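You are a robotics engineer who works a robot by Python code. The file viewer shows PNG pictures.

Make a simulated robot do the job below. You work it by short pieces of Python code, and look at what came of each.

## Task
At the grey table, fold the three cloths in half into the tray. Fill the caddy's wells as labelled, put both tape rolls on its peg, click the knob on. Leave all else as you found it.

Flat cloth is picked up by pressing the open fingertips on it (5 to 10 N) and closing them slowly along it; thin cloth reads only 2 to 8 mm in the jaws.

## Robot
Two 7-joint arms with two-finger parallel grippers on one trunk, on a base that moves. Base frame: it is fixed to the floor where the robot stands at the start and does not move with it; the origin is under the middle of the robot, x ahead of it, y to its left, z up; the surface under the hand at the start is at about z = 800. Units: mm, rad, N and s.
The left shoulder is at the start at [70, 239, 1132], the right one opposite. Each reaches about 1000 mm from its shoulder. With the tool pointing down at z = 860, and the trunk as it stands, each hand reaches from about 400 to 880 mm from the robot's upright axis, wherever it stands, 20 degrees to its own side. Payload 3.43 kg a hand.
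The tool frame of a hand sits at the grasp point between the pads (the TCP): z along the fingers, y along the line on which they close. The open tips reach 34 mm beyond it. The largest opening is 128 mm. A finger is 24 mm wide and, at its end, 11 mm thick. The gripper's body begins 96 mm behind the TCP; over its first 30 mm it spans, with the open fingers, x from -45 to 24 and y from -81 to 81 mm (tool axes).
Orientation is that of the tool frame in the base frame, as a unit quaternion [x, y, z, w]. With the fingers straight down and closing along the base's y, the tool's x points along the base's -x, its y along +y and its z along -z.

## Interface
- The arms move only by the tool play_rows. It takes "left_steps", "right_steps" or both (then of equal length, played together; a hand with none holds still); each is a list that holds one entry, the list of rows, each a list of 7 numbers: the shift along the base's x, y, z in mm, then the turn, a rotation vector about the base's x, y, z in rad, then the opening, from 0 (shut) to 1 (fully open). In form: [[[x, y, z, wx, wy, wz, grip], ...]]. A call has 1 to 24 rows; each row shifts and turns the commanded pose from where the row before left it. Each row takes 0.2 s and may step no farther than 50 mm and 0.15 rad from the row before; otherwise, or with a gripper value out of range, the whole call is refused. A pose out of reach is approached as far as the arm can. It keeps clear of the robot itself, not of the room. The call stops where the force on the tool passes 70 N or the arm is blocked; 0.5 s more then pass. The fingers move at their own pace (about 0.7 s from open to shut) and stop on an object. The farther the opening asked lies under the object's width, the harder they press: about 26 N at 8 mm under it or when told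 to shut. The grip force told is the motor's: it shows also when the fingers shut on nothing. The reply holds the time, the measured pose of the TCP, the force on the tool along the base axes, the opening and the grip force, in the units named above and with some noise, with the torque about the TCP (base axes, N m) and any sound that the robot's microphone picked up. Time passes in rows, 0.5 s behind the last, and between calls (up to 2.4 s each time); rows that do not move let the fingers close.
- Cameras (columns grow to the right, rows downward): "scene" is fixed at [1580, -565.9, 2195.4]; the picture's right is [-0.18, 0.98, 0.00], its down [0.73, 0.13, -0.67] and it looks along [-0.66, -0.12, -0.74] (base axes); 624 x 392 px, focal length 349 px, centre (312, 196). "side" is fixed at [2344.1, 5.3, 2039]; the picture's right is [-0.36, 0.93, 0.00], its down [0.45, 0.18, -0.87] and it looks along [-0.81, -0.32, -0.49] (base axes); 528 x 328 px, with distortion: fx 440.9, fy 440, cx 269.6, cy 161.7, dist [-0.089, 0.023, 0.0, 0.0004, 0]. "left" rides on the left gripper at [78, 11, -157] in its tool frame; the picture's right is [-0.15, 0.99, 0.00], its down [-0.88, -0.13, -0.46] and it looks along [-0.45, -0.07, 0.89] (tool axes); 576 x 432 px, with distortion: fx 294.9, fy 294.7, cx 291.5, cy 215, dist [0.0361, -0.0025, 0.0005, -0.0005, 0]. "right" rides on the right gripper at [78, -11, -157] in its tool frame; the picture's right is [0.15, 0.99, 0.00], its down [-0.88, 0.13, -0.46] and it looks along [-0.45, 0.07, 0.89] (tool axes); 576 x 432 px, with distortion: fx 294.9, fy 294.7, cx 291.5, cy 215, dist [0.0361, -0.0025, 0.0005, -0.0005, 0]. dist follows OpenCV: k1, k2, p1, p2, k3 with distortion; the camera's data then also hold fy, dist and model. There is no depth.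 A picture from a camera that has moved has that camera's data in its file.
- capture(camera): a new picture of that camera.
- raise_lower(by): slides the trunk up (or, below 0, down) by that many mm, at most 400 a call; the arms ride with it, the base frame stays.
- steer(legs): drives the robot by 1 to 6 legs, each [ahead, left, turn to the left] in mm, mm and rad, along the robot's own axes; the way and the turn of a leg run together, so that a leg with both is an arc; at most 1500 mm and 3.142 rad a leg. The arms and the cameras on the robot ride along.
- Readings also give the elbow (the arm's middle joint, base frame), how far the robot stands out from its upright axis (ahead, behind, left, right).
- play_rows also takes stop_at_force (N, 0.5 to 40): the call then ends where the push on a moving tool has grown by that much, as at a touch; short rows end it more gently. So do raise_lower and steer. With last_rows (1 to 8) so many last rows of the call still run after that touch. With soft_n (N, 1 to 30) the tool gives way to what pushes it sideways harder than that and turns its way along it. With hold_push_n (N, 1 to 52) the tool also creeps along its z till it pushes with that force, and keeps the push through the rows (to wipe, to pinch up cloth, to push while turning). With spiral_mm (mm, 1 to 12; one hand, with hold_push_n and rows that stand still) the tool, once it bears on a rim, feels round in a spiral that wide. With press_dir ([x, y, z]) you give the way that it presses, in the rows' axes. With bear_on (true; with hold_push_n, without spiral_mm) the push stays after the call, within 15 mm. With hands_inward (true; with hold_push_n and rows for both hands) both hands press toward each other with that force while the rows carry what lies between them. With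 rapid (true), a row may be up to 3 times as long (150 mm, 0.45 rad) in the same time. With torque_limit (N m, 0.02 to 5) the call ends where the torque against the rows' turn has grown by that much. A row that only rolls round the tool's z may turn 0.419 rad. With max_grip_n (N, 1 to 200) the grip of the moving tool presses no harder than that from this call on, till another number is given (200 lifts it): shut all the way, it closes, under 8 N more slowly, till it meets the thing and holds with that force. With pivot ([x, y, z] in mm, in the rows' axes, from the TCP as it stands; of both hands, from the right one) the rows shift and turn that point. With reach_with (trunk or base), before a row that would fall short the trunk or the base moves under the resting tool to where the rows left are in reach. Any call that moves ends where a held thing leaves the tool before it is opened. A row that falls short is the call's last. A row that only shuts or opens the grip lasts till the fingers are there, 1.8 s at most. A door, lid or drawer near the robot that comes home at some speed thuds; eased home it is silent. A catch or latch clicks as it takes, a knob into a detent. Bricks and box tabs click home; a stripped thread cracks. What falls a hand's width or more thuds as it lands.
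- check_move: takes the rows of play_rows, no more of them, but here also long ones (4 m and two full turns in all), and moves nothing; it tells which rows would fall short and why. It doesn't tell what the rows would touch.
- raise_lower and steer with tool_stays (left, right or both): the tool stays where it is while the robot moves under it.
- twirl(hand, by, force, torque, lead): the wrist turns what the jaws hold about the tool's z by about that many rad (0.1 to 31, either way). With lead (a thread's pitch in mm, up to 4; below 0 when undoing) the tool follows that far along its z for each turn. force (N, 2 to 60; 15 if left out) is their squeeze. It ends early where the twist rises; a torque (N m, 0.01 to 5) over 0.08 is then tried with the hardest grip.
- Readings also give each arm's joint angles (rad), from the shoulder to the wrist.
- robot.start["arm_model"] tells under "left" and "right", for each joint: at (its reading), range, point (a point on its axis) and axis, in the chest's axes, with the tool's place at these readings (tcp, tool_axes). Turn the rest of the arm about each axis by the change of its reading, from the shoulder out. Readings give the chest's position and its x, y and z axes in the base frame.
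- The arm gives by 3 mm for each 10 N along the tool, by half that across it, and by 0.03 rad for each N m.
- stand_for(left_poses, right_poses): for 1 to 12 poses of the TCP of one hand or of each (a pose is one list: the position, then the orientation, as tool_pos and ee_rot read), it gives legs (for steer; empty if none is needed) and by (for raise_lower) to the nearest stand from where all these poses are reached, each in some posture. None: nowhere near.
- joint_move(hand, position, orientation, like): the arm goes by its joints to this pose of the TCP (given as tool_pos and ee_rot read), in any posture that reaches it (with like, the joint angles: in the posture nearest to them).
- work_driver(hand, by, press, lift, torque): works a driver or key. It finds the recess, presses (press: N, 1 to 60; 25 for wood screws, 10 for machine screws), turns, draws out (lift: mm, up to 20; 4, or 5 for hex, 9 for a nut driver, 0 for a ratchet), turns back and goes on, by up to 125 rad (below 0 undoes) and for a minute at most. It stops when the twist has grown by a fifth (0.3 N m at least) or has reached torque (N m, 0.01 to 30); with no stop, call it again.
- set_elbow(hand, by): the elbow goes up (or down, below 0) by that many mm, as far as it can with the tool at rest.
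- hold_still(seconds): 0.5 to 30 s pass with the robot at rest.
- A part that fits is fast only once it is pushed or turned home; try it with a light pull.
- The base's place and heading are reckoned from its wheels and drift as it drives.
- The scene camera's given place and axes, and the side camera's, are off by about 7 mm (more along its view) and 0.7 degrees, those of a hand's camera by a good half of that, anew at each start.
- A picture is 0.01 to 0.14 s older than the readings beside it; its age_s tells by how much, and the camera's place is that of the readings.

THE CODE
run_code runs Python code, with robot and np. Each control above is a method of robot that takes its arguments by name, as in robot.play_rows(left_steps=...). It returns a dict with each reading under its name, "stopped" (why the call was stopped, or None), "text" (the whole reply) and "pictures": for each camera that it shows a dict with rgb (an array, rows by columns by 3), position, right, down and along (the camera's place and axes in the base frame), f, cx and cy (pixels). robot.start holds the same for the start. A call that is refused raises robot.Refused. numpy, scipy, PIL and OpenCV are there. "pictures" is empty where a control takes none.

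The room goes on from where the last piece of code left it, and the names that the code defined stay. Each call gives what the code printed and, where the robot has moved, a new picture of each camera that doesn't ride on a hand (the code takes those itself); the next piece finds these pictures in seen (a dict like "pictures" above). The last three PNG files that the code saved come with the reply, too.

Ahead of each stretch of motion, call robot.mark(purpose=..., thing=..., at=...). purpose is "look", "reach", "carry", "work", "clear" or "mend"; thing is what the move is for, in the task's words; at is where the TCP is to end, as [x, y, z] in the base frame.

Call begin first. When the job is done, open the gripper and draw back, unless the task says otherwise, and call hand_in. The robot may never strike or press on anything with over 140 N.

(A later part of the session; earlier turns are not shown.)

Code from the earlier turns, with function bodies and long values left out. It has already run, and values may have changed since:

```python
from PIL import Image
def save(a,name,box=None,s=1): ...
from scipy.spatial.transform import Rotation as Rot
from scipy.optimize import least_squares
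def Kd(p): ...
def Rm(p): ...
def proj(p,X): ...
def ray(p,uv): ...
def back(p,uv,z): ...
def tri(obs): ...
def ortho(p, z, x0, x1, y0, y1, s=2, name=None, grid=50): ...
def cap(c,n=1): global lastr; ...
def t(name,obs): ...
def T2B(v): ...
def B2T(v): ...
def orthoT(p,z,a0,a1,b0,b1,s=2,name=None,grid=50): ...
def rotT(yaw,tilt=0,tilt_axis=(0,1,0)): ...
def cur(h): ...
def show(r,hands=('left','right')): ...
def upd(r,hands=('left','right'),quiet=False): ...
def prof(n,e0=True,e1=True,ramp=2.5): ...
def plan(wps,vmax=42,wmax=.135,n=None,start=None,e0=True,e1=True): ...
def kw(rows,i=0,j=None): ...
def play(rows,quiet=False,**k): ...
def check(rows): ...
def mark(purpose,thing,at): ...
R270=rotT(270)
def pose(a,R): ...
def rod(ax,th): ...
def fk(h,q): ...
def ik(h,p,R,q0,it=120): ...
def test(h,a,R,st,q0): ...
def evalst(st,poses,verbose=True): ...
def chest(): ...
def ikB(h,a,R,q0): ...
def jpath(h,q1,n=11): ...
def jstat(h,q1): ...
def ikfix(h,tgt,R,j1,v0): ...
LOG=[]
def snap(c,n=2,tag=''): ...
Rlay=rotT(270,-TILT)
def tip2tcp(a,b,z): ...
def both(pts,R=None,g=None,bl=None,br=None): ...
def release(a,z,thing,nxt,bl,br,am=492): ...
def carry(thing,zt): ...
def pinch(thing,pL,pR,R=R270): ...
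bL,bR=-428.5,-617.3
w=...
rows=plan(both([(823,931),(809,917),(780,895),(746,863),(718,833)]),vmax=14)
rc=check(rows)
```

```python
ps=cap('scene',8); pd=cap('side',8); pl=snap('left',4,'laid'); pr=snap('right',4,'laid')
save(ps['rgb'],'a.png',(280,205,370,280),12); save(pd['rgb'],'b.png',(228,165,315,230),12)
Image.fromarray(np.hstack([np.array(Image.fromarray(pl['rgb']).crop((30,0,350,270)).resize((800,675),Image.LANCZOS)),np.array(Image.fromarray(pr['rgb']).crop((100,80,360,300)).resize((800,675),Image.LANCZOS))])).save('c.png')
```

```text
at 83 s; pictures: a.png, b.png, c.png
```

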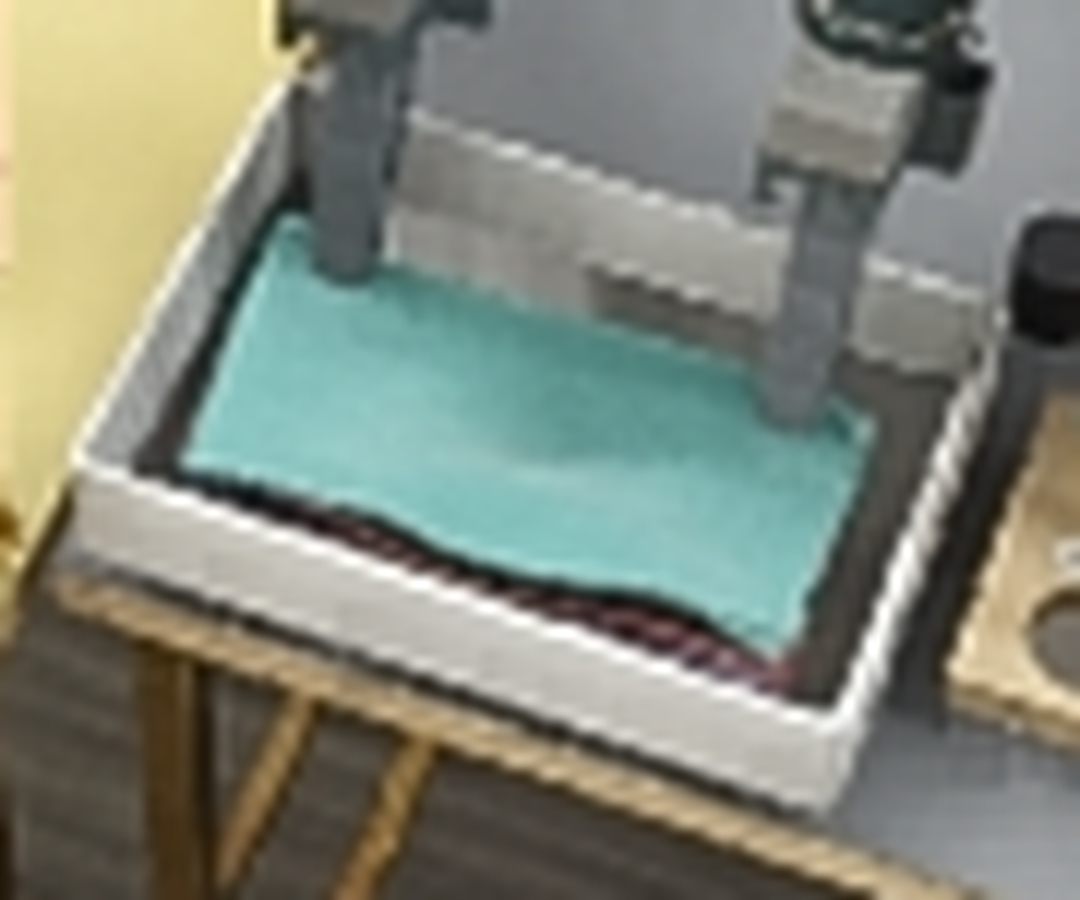

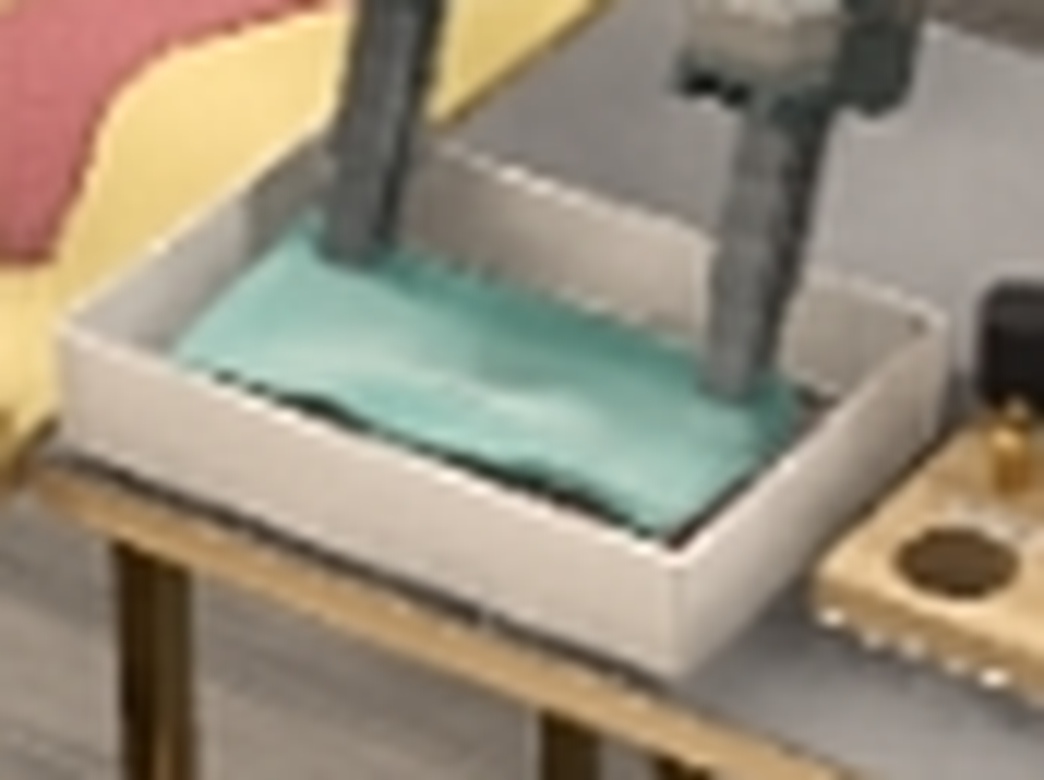

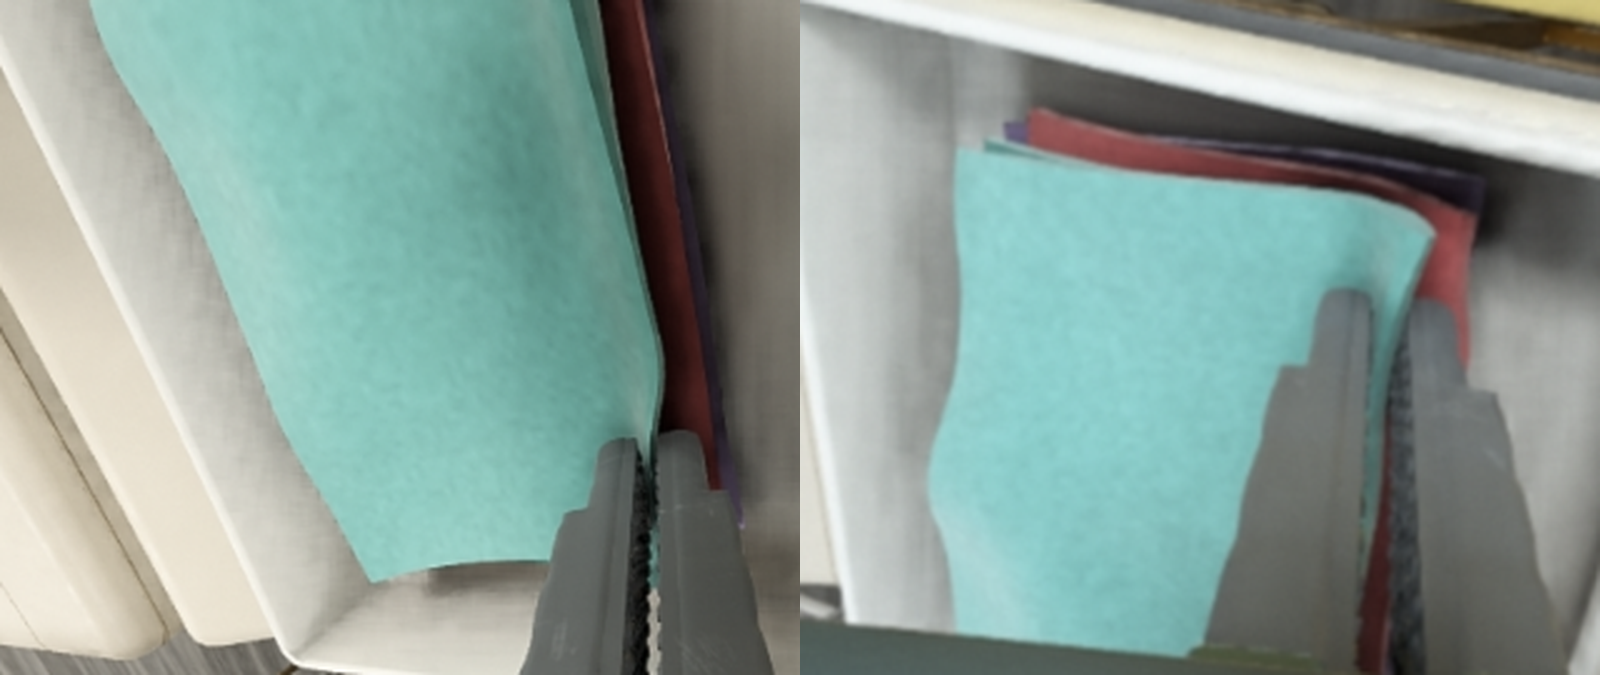

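```python
rows=plan(both([(748,868),(788,912),(822,950),(838,962)]),vmax=20); rc=check(rows)
if 'every row' in rc['text']:
    mark('mend','teal cloth',tip2tcp(838,bL,962))
    play(rows)
    pl=snap('left',1,'rehang'); pr=snap('right',1,'rehang'); pd=cap('side',4); ps=cap('scene',4)
    save(np.hstack([pl['rgb'],pr['rgb']]),'a.png',None,1.4)
    save(ps['rgb'],'b.png',(280,205,370,280),10); save(pd['rgb'],'c.png',(228,160,315,230),10)
```

```text
11 rows: every row is in reach
t 85.5 stopped: None
  left T [ 826.5 -429.   993. ] yaw 270.0 z [ 0.34   0.001 -0.94 ] F [-0.2 -0.1  0.2] tq [ 0.02  0.   -0.01] gap 4.4 gf 25.2 q [ 1.76  0.21 -1.65  1.34 -1.71  1.45 -0.35] el [ 589. -125. 1211.]
  right T [ 826.3 -617.2  993.6] yaw 270.0 z [ 0.335  0.003 -0.942] F [-0.1  0.6 -0.3] tq [-0.07 -0.02 -0.01] gap 6.0 gf 3.3 q [ 1.76  0.54 -1.64  1.46  1.46 -1.38 -0.7 ] el [ 495. -848. 1201.]
  >> left joints allow a turn about the tool's z of: [2.618, -3.665]
  >> right joints allow a turn about the tool's z of: [3.665, -2.269]
at 86 s; pictures: scene, side, a.png, b.png, c.png
```

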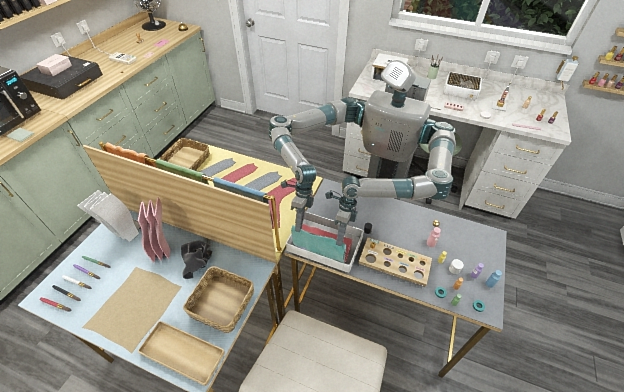

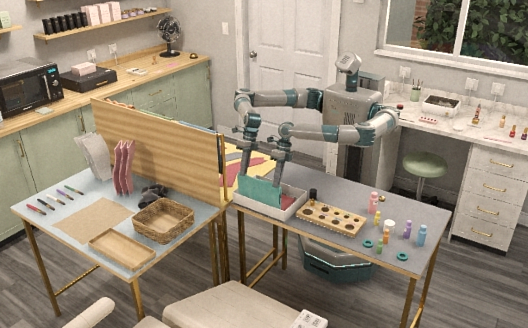

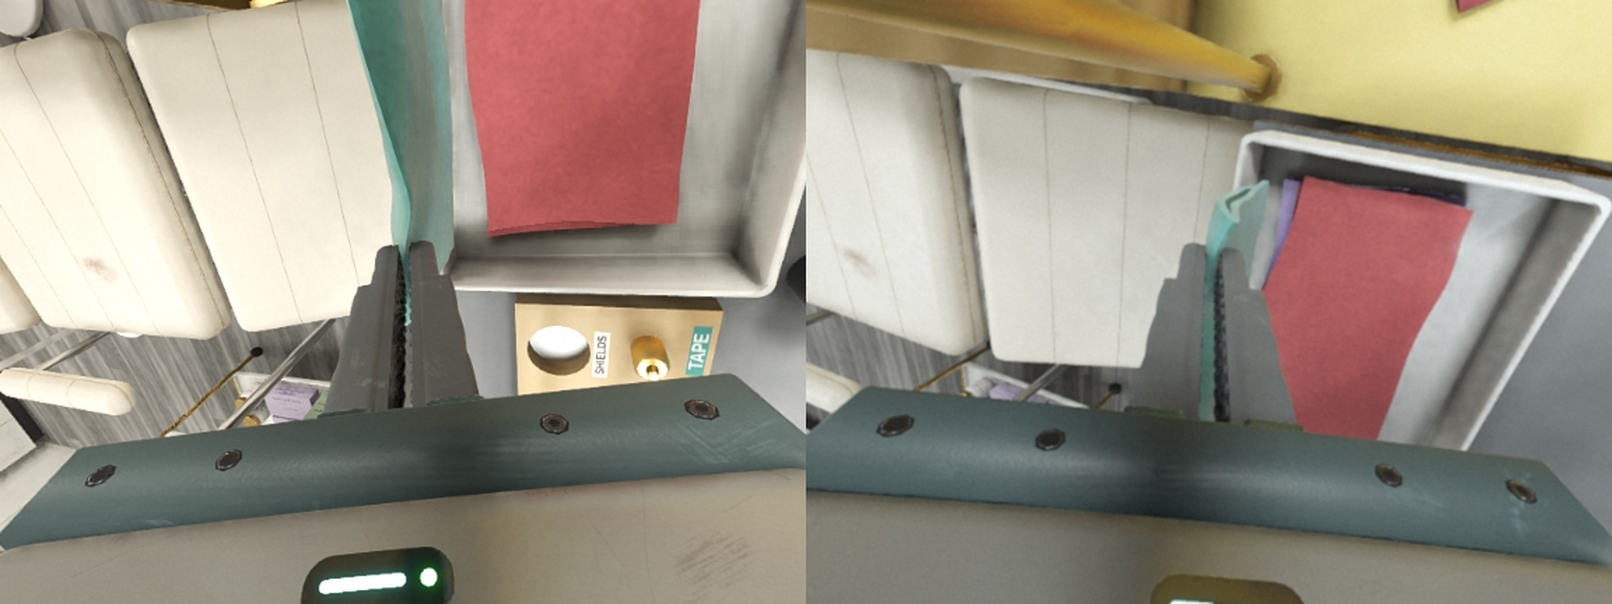

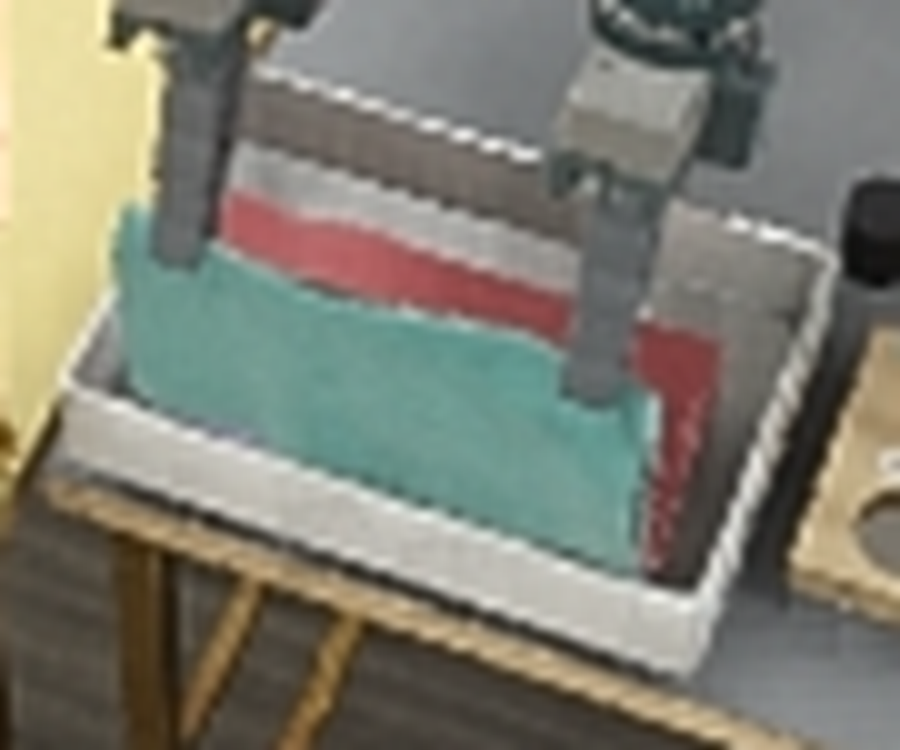

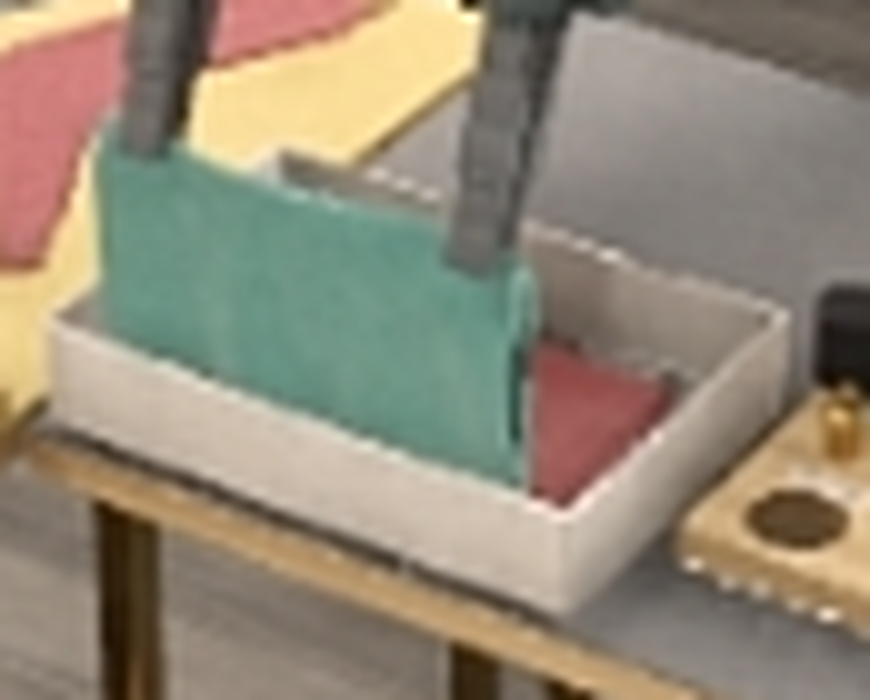

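```python
rl=[p for p in LOG if p['cam']=='right' and p['tag']=='laid'][-1]
for nm,u1,u2 in [('red far right',(175.9,114.7),(354.2,126)),('red near right',(319.5,148.6),(475,149.6)),('purple near right',(321.5,137.5),(471.5,137))]:
    X,e=tri([(rl,u1),(pr,u2)]); print(nm,B2T(X).round(1),e)
def backA(p,uv,a):
    v=B2T(ray(p,uv)); o=B2T(p['position']); return o+v*((a-o[0])/v[:,0])[:,None]
sp=lambda x,y:(228+x/10-.5,160+y/10-.5)
print(backA(pd,[sp(470,275),sp(145,157),sp(520,487),sp(103,335),sp(300,412),sp(320,207)],850).round())
sp=lambda x,y:(280+x/10-.5,205+y/10-.5)
print(backA(ps,[sp(592,405),sp(175,267),sp(640,575),sp(140,395),sp(400,500),sp(385,305)],835).round())
b=orthoT(pl,818,650,900,-700,-340,2.2,grid=25); c=orthoT(pr,818,650,900,-700,-340,2.2,grid=25)
Image.fromarray(np.hstack([b,c])).save('a.png')
```

```text
red far right [ 821.9 -647.   818.8] [array([0. , 0.5]), array([ 0. , -0.4])]
red near right [ 705.9 -647.2  818.1] [array([-0. ,  0.2]), array([ 0. , -0.1])]
purple near right [ 709.5 -653.8  803.7] [array([ 0.1, -2.9]), array([-0.3,  2.1])]
[[ 850. -430.  957.]
 [ 850. -615.  959.]
 [ 850. -401.  849.]
 [ 850. -645.  847.]
 [ 850. -526.  845.]
 [ 850. -513.  965.]]
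[[ 835. -441.  959.]
 [ 835. -635.  958.]
 [ 835. -411.  842.]
 [ 835. -657.  848.]
 [ 835. -527.  836.]
 [ 835. -536.  981.]]
at 86 s; pictures: a.png
```

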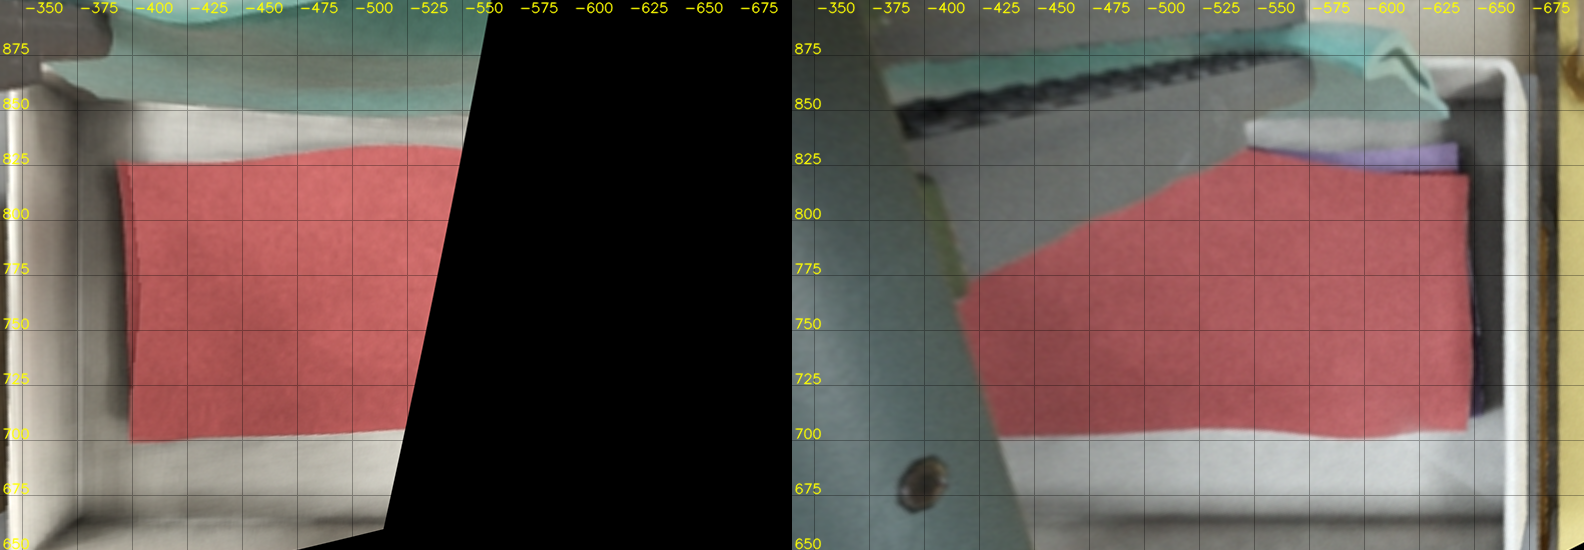

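```python
rows=plan(both([(837,944),(819,935),(797,923),(772,899),(742,866),(713,834)]),vmax=14); rc=check(rows)
if 'every row' in rc['text']:
    mark('work','teal cloth',tip2tcp(713,bL,834))
    play(rows)
    ps=cap('scene',8); pd=cap('side',8); pl=snap('left',3,'laid'); pr=snap('right',3,'laid')
    save(ps['rgb'],'a.png',(280,205,370,280),10); save(pd['rgb'],'b.png',(228,165,315,230),10)
    Image.fromarray(np.hstack([np.array(Image.fromarray(pl['rgb']).crop((30,0,350,270)).resize((800,675),Image.LANCZOS)),np.array(Image.fromarray(pr['rgb']).crop((100,80,360,300)).resize((800,675),Image.LANCZOS))])).save('c.png')
```

```text
16 rows: every row is in reach
t 89.9 stopped: None
  left T [ 701.7 -428.2  866.6] yaw 270.1 z [ 0.344  0.003 -0.939] F [ 0.9 -0.5  1.1] tq [0.09 0.07 0.03] gap 4.4 gf 25.3 q [ 1.63  0.28 -1.76  1.81 -1.92  1.41  0.09] el [ 593.  -96. 1152.]
  right T [ 702.2 -617.2  865.8] yaw 270.0 z [ 0.34   0.003 -0.94 ] F [0.9 0.1 0.9] tq [0.04 0.06 0.05] gap 6.0 gf 2.9 q [ 1.62  0.71 -1.76  1.96  1.21 -1.29 -0.33] el [ 456. -909. 1144.]
  >> left joints allow a turn about the tool's z of: [3.142, -3.316]
  >> right joints allow a turn about the tool's z of: [3.491, -2.793]
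at 90 s; pictures: scene, side, a.png, b.png, c.png
```

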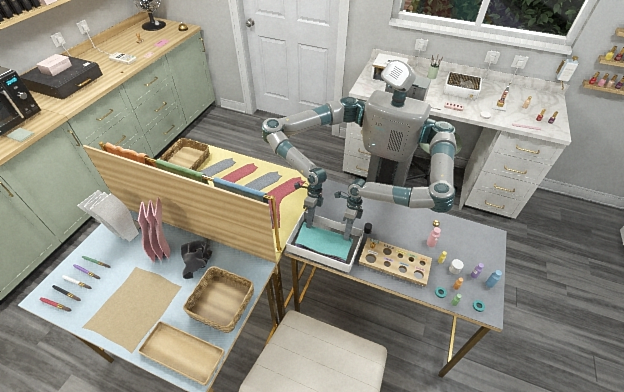

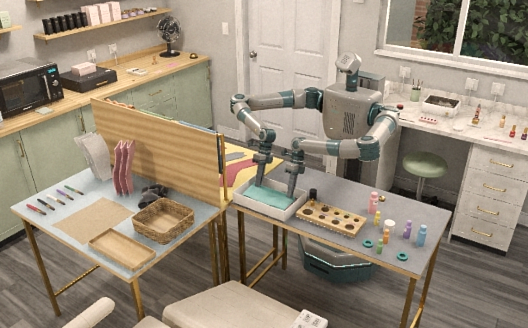

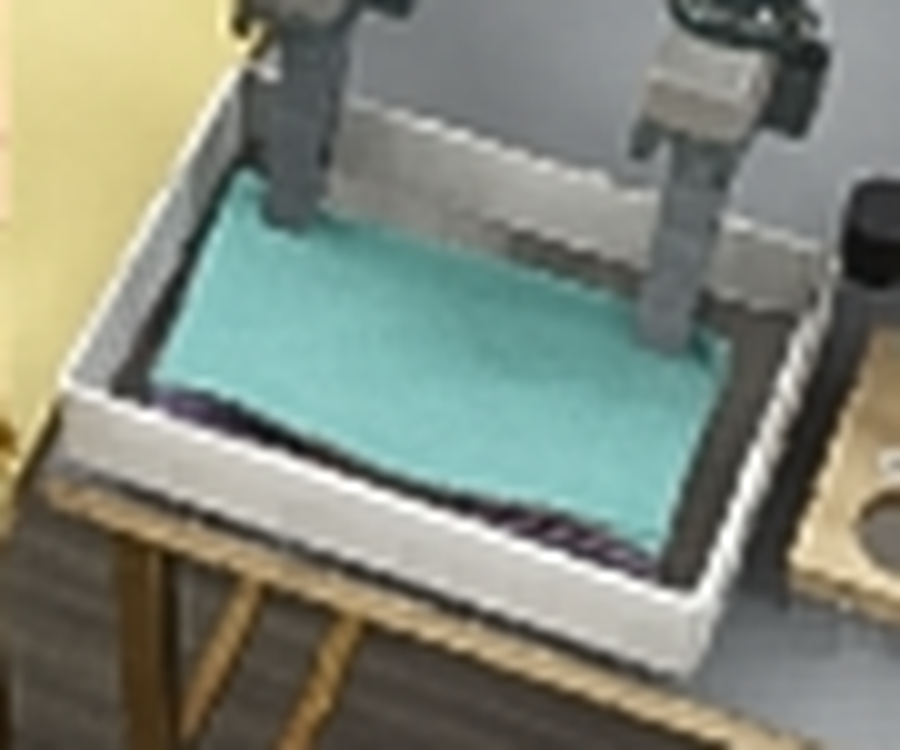

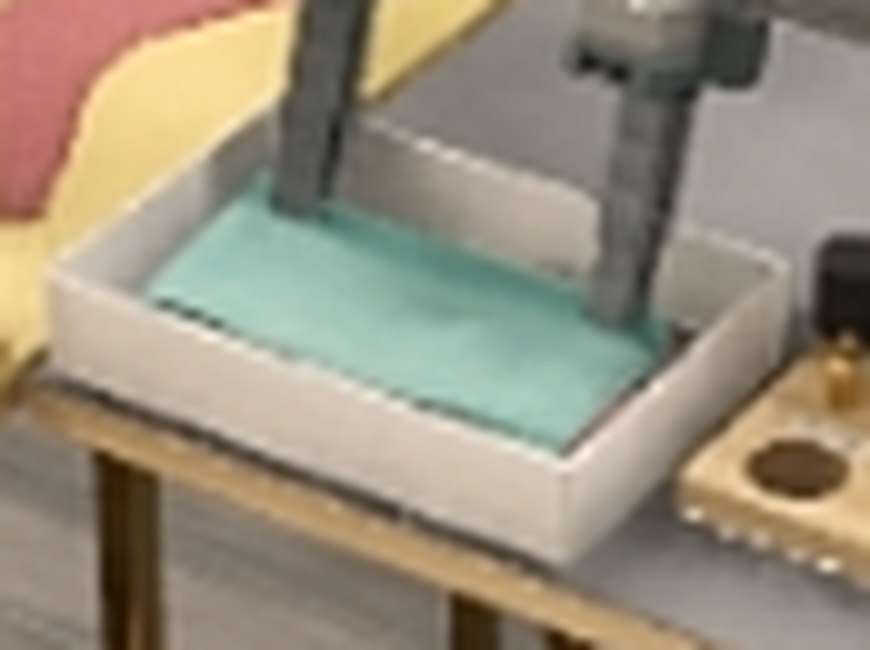

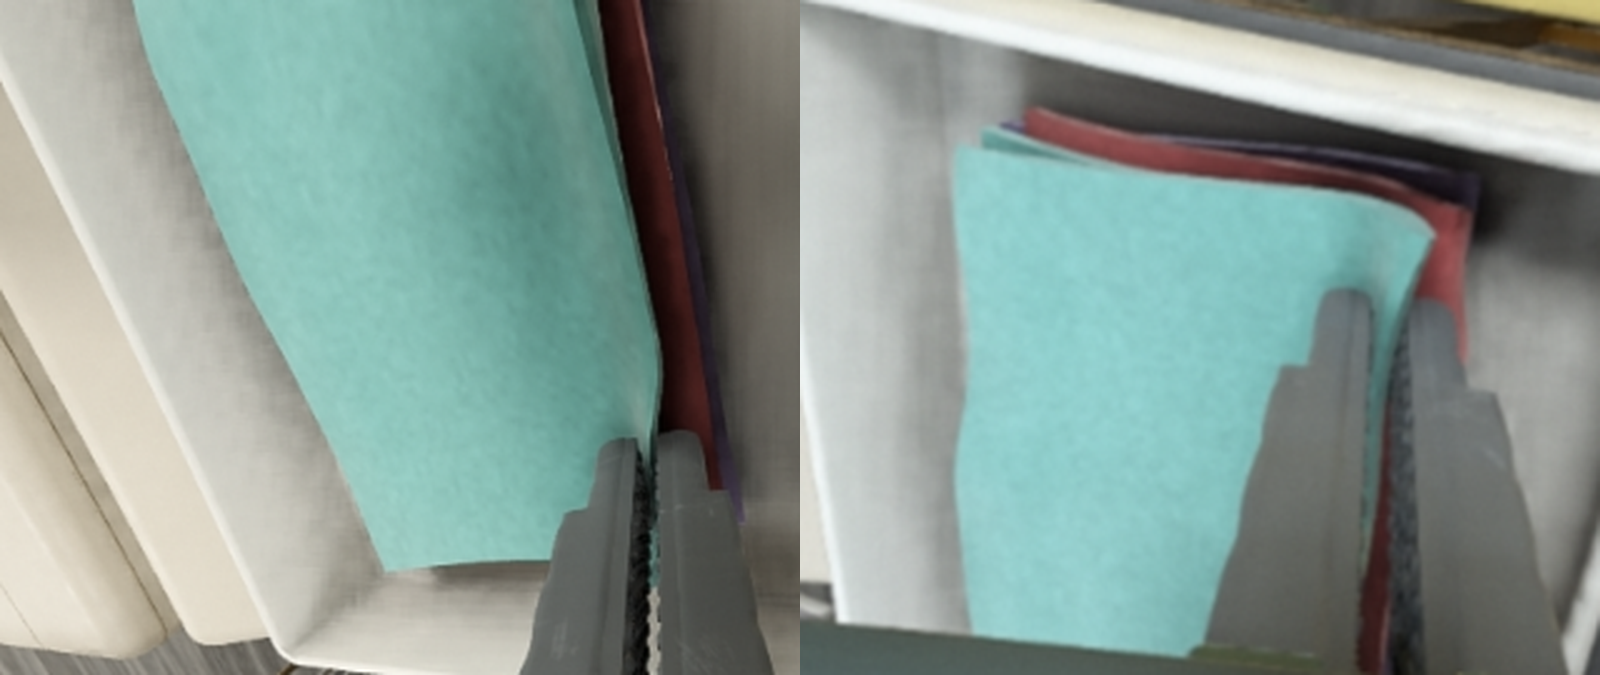

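```python
for i,p in enumerate(LOG):
    Rt_=Rot.from_quat(p['tool_rot']).as_matrix()
    print(i,p['cam'],p['tag'],p['stand'],B2T(p['position']).round(),'gap',p['gap'],'mount',(Rt_.T@(p['position']-p['tool_pos'])).round(1),(Rm(p)@Rt_)[2].round(4))
def crop(p,box,s): return np.array(Image.fromarray(p['rgb']).crop(box).resize((int((box[2]-box[0])*s),int((box[3]-box[1])*s)),Image.BICUBIC))
def F(cam,tag,k=-1): return [p for p in LOG if p['cam']==cam and p['tag']==tag][k]
Image.fromarray(np.vstack([crop(F('left','prered'),(190,150,400,260),7),crop(F('left','rehang'),(190,160,400,230),7)])).save('a.png')
a=F('left','prered'); uv=proj(a,T2B((708,-303,850)))[0].astype(int); print(uv)
b=F('left','rehang'); uv2=proj(b,T2B((708,-303,850)))[0].astype(int)
c=F('left','pinch'); uv3=proj(c,T2B((438,-45,810)))[0].astype(int)
Image.fromarray(np.hstack([crop(a,(uv[0]-35,uv[1]-35,uv[0]+35,uv[1]+35),7),crop(b,(uv2[0]-35,uv2[1]-35,uv2[0]+35,uv2[1]+35),7),crop(c,(uv3[0]-35,uv3[1]-35,uv3[0]+35,uv3[1]+35),7)])).save('b.png')
```

```text
0 left start 0 [ 454.  184. 1158.] gap 127.9 mount [  78.5   10.4 -156.5] [-0.4519 -0.066   0.8896]
1 right start 0 [ 465. -299. 1199.] gap 127.9 mount [  78.5  -12.  -156.1] [-0.4519  0.0655  0.8897]
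2 right way 0 [ 420. -153. 1162.] gap 127.9 mount [  78.6  -11.1 -156.3] [-0.4508  0.0662  0.8902]
3 left prepurple 0 [ 477.  120. 1102.] gap 46.8 mount [  78.7   12.1 -156.4] [-0.4515 -0.0669  0.8897]
4 right prepurple 0 [ 500.  -60. 1101.] gap 46.8 mount [  78.3  -10.9 -156.2] [-0.4502  0.0667  0.8904]
5 left pinch 0 [480. 121. 994.] gap 6.0 mount [  78.4   12.1 -156.6] [-0.4502 -0.0678  0.8903]
6 right pinch 0 [502. -57. 994.] gap 7.0 mount [  78.3  -10.5 -156. ] [-0.4507  0.065   0.8903]
7 left hang 0 [ 480.  122. 1180.] gap 4.7 mount [  78.7   12.3 -156.6] [-0.4511 -0.0687  0.8898]
8 right hang 0 [ 505.  -56. 1178.] gap 6.2 mount [  78.4  -10.6 -155.8] [-0.4508  0.0653  0.8903]
9 left stand1 1 [ 574. -401. 1179.] gap 4.7 mount [  77.7   12.9 -157. ] [-0.4504 -0.0687  0.8902]
10 right stand1 1 [ 548. -580. 1179.] gap 6.2 mount [  77.5  -10.4 -156.6] [-0.4503  0.0666  0.8904]
11 left overtray 1 [ 756. -511. 1110.] gap 4.4 mount [  78.4   12.2 -156.7] [-0.4495 -0.0682  0.8907]
12 right overtray 1 [ 777. -690. 1118.] gap 6.0 mount [  78.3  -10.4 -156.3] [-0.4506  0.0655  0.8903]
13 left laid 1 [ 648. -513.  992.] gap 4.4 mount [  78.7   12.4 -156.7] [-0.4515 -0.0686  0.8896]
14 right laid 1 [ 668. -690. 1000.] gap 6.0 mount [  78.4  -10.5 -156.4] [-0.4504  0.0663  0.8904]
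15 left prered 1 [ 479. -494. 1092.] gap 43.4 mount [  78.7   12.2 -156.4] [-0.4514 -0.0684  0.8897]
16 right prered 1 [ 502. -672. 1091.] gap 42.9 mount [  78.4  -10.7 -155.9] [-0.4518  0.0655  0.8897]
17 left pinch 1 [ 479. -494.  994.] gap 7.3 mount [  78.3   12.  -156.6] [-0.4498 -0.067   0.8906]
18 right pinch 1 [ 505. -673.  993.] gap 6.8 mount [  78.3  -11.  -155.8] [-0.4508  0.0673  0.8901]
19 left overtray 1 [ 756. -511. 1115.] gap 4.4 mount [  78.9   12.  -156.9] [-0.4521 -0.0667  0.8894]
20 right overtray 1 [ 779. -690. 1122.] gap 6.0 mount [  78.6  -10.2 -156.3] [-0.4528  0.0647  0.8893]
21 left laid 1 [ 642. -511.  999.] gap 4.4 mount [  78.4   12.3 -157. ] [-0.4495 -0.0677  0.8907]
22 right laid 1 [ 664. -690. 1007.] gap 6.0 mount [  78.2  -10.4 -156.4] [-0.4504  0.066   0.8904]
23 left preteal 1 [ 480. -186. 1092.] gap 44.5 mount [  78.8   11.8 -156.6] [-0.4516 -0.0661  0.8898]
24 right preteal 1 [ 503. -367. 1091.] gap 45.0 mount [  78.5  -10.7 -156. ] [-0.4513  0.0668  0.8899]
25 left pinch 1 [ 481. -185.  994.] gap 8.3 mount [  78.8   12.  -156.5] [-0.4522 -0.0676  0.8893]
26 right pinch 1 [ 495. -373.  994.] gap 6.5 mount [  78.3  -11.  -156.2] [-0.4506  0.0674  0.8902]
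27 left overtray 1 [ 752. -507. 1120.] gap 4.4 mount [  78.4   12.1 -156.6] [-0.4506 -0.0669  0.8902]
28 right overtray 1 [ 774. -697. 1129.] gap 6.0 mount [  78.2  -10.2 -156.3] [-0.4512  0.0642  0.8901]
29 left laid 1 [ 640. -507. 1008.] gap 4.4 mount [  78.6   12.2 -156.7] [-0.4506 -0.0677  0.8902]
30 right laid 1 [ 663. -696. 1016.] gap 6.2 mount [  78.6  -10.4 -156.2] [-0.4524  0.0663  0.8893]
31 left laid 1 [ 640. -507. 1008.] gap 4.4 mount [  78.6   12.2 -156.7] [-0.4506 -0.0677  0.8902]
32 right laid 1 [ 663. -696. 1016.] gap 6.2 mount [  78.6  -10.4 -156.2] [-0.4524  0.0663  0.8893]
33 left rehang 1 [ 762. -508. 1136.] gap 4.4 mount [  78.9   12.2 -156.6] [-0.4523 -0.0685  0.8892]
34 right rehang 1 [ 784. -696. 1144.] gap 6.0 mount [  78.3  -10.2 -156.2] [-0.4513  0.0642  0.8901]
35 left laid 1 [ 636. -507. 1009.] gap 4.4 mount [  78.6   12.2 -156.9] [-0.4507 -0.0675  0.8901]
36 right laid 1 [ 659. -696. 1016.] gap 6.0 mount [  78.3  -10.6 -156.4] [-0.4509  0.0669  0.8901]
[104 296]
at 90 s; pictures: a.png, b.png
```

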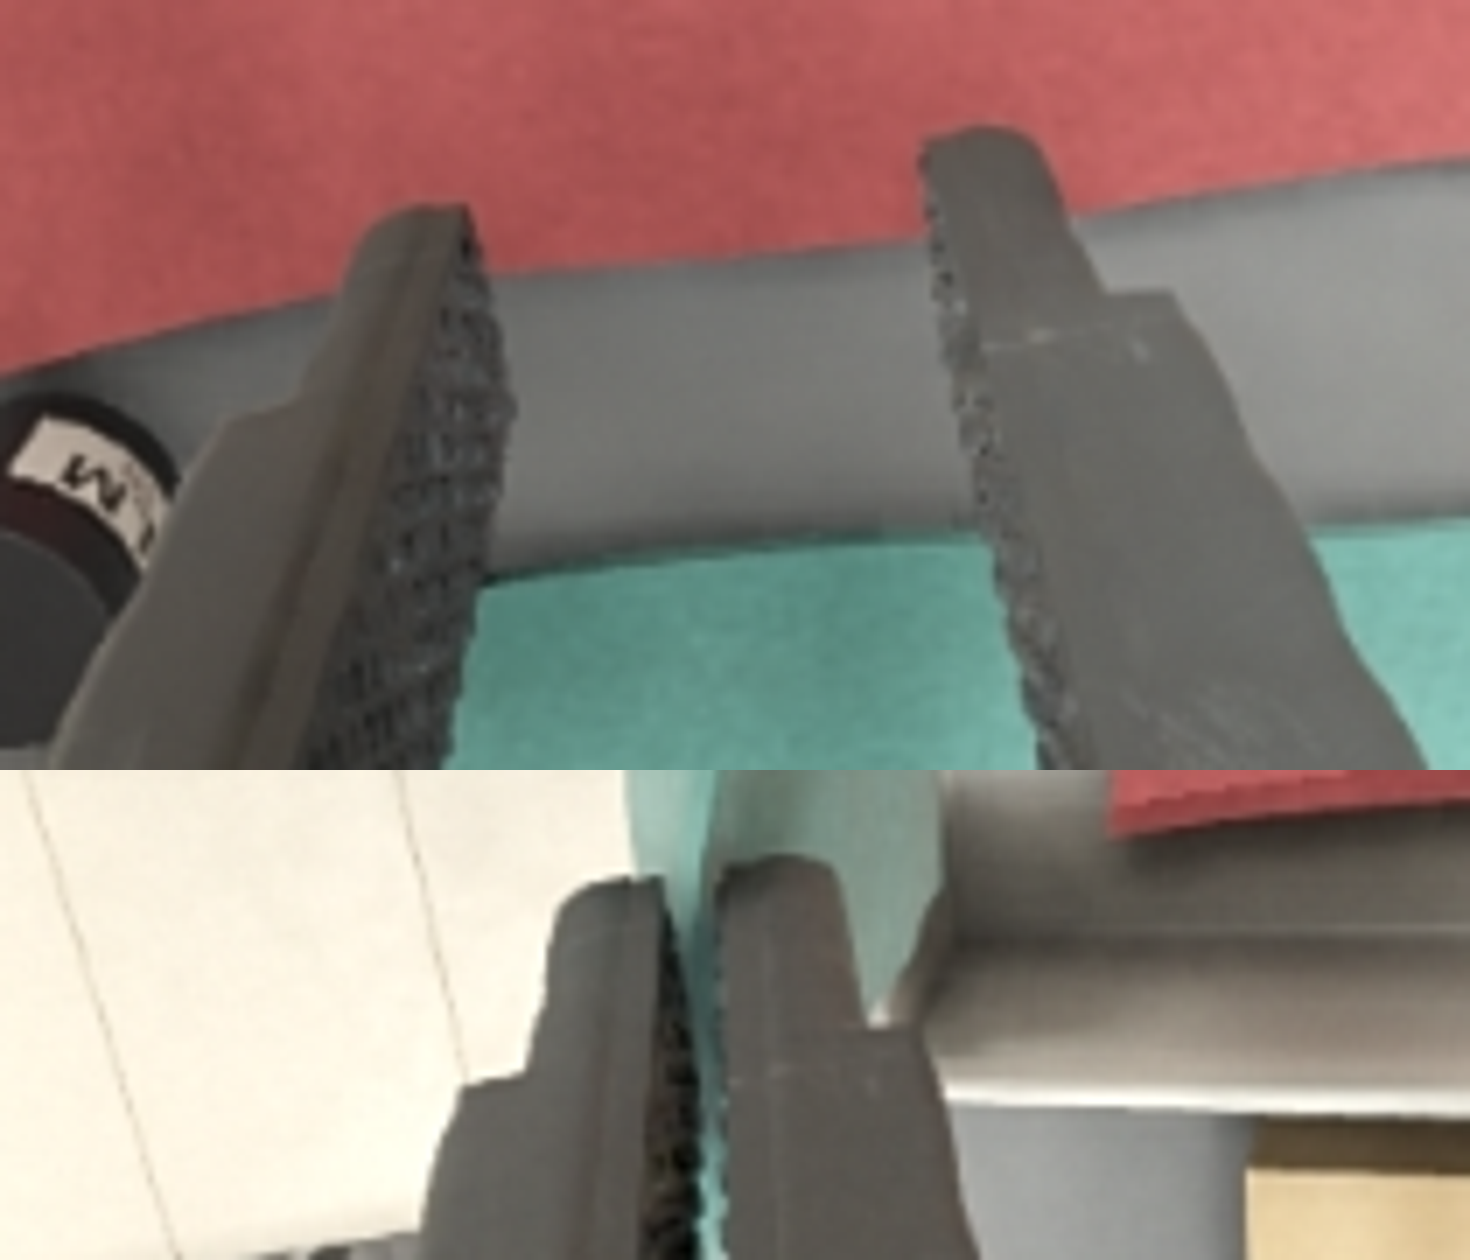

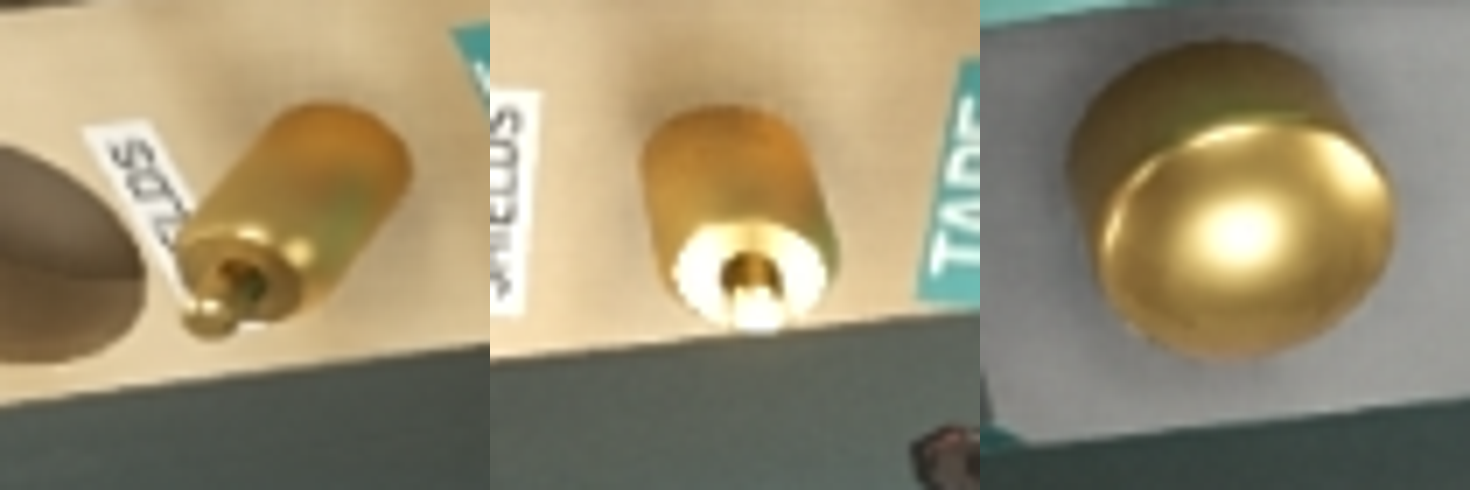

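```python
from scipy.ndimage import map_coordinates, gaussian_filter
WELL={'LIFT':[708.5,-77,13.2],'SET':[708.5,-127,13.2],'KERATIN':[708.5,-177,13.2],'BALM':[708.5,-239,19.5],
      'WASH':[772,-82,21.5],'RINSE':[772,-153,18.5],'SEAL':[772,-220,15.5],'SHIELDS':[772,-295,24.5]}
def samp(p,uv):
    im=p['rgb'].astype(float)
    return np.stack([map_coordinates(im[...,k],[uv[...,1],uv[...,0]],order=1,mode='constant',cval=-999) for k in range(3)],-1)
def iswood(c): return (c[0]>130)&(c[0]-c[2]>22)&(c[0]>=c[1]-2)&(c[1]>c[2]+8)&(c[0]-c[1]<48)&(c[1]>120)
def rim_pts(p,c,r,z,win=5,n=60):
    out=[]
    for th in np.arange(n)*2*np.pi/n:
        rr=np.arange(r+win,r-win,-.2); X=np.c_[c[0]+rr*np.cos(th),c[1]+rr*np.sin(th),np.full(len(rr),z)]
        uv=proj(p,T2B(X)); C=samp(p,uv)
        if C.min()<0: continue
        g=np.linalg.norm(np.gradient(gaussian_filter(C,(2,0)),axis=0),axis=1); k=int(g.argmax())
        ppm=np.linalg.norm(uv[0]-uv[-1])/(len(rr)-1); m=int(np.ceil(2.0/ppm))
        if k-m<0 or k+m>=len(rr): continue
        o,i=C[k-m],C[k+m]
        if not iswood(o) or o.sum()-i.sum()<100: continue
        if i[0]<i[2]+2 and i.sum()<330: continue
        d=(C[k-m:k+m+1]-o)@(i-o)/((i-o)@(i-o)); j=np.argmax(d>=.5)
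        if j==0: continue
        f=k-m+j-1+(.5-d[j-1])/(d[j]-d[j-1]); out.append([np.interp(f,np.arange(len(rr)),uv[:,0]),np.interp(f,np.arange(len(rr)),uv[:,1])])
    return np.array(out)
def circfit(Q,c0,r0):
    s=least_squares(lambda v:np.hypot(Q[:,0]-v[0],Q[:,1]-v[1])-v[2],[c0[0],c0[1],r0],loss='cauchy',f_scale=.3); return s.x,s.fun
def find_rim(p,name,z=828,win=6,minpts=22,W=None):
    w=(W or WELL)[name]; c=np.array(w[:2]); r=w[2]
    for it,wi in enumerate((win+2,4.5,4.5)):
        U=rim_pts(p,c,r,z,wi)
        if len(U)<minpts: return None
        Q=B2T(back(p,U,z)); v,res=circfit(Q,c,r); c=v[:2]; r=v[2]
        if abs(r-w[2])>2.5 or np.hypot(*(c-w[:2]))>9: return None
    ok=np.abs(res)<.6
    if ok.sum()<minpts: return None
    return v,U[ok],res[ok].std()
OBS=[]
for i,p in enumerate(LOG):
    for nme in WELL:
        f=find_rim(p,nme)
        if f: OBS.append((i,nme,f[1])); print(i,p['cam'],p['tag'],p['stand'],nme,f[0].round(1),len(f[1]),round(f[2],2))
A=np.hstack([crop(F('left','start'),(130,140,230,230),7),crop(F('left','start'),(370,140,470,230),7)])
B=np.hstack([crop(F('right','start'),(115,140,215,230),7),crop(F('right','start'),(360,160,460,250),7)])
Image.fromarray(np.vstack([A,B])).save('a.png')
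Image.fromarray(np.vstack([crop(F('right','prered'),(190,150,400,260),7),crop(F('right','rehang'),(190,160,400,230),7)])).save('b.png')
```

```text
0 left start 0 LIFT [707.7 -70.4  13.3] 58 0.13
0 left start 0 SET [ 707.4 -120.3   13.4] 53 0.1
1 right start 0 LIFT [709.8 -70.4  13. ] 59 0.21
1 right start 0 KERATIN [ 709.3 -171.    13.1] 60 0.1
1 right start 0 BALM [ 709.3 -231.5   19.6] 55 0.14
1 right start 0 SEAL [ 773.8 -216.7   15.5] 44 0.1
1 right start 0 SHIELDS [ 773.5 -292.2   24.7] 48 0.15
2 right way 0 SET [ 712.2 -119.8   13.4] 54 0.09
2 right way 0 KERATIN [ 712.  -170.3   13.4] 60 0.1
9 left stand1 1 SEAL [ 771.  -218.    15.8] 53 0.09
9 left stand1 1 SHIELDS [ 770.8 -293.    24.8] 58 0.17
15 left prered 1 SHIELDS [ 770.9 -292.8   24.8] 60 0.15
23 left preteal 1 LIFT [707.1 -72.9  13.4] 60 0.08
23 left preteal 1 SET [ 707.1 -123.    13.5] 57 0.08
23 left preteal 1 KERATIN [ 707.  -173.    13.5] 59 0.08
23 left preteal 1 WASH [771.1 -78.   21.9] 43 0.12
24 right preteal 1 KERATIN [ 710.9 -170.1   13.4] 60 0.11
24 right preteal 1 BALM [ 710.9 -230.8   20.1] 59 0.08
25 left pinch 1 LIFT [707.5 -72.4  13.5] 36 0.08
27 left overtray 1 SHIELDS [ 771.6 -292.9   25.1] 37 0.15
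33 left rehang 1 SHIELDS [ 771.4 -292.8   24.9] 35 0.13
at 90 s; pictures: a.png, b.png
```

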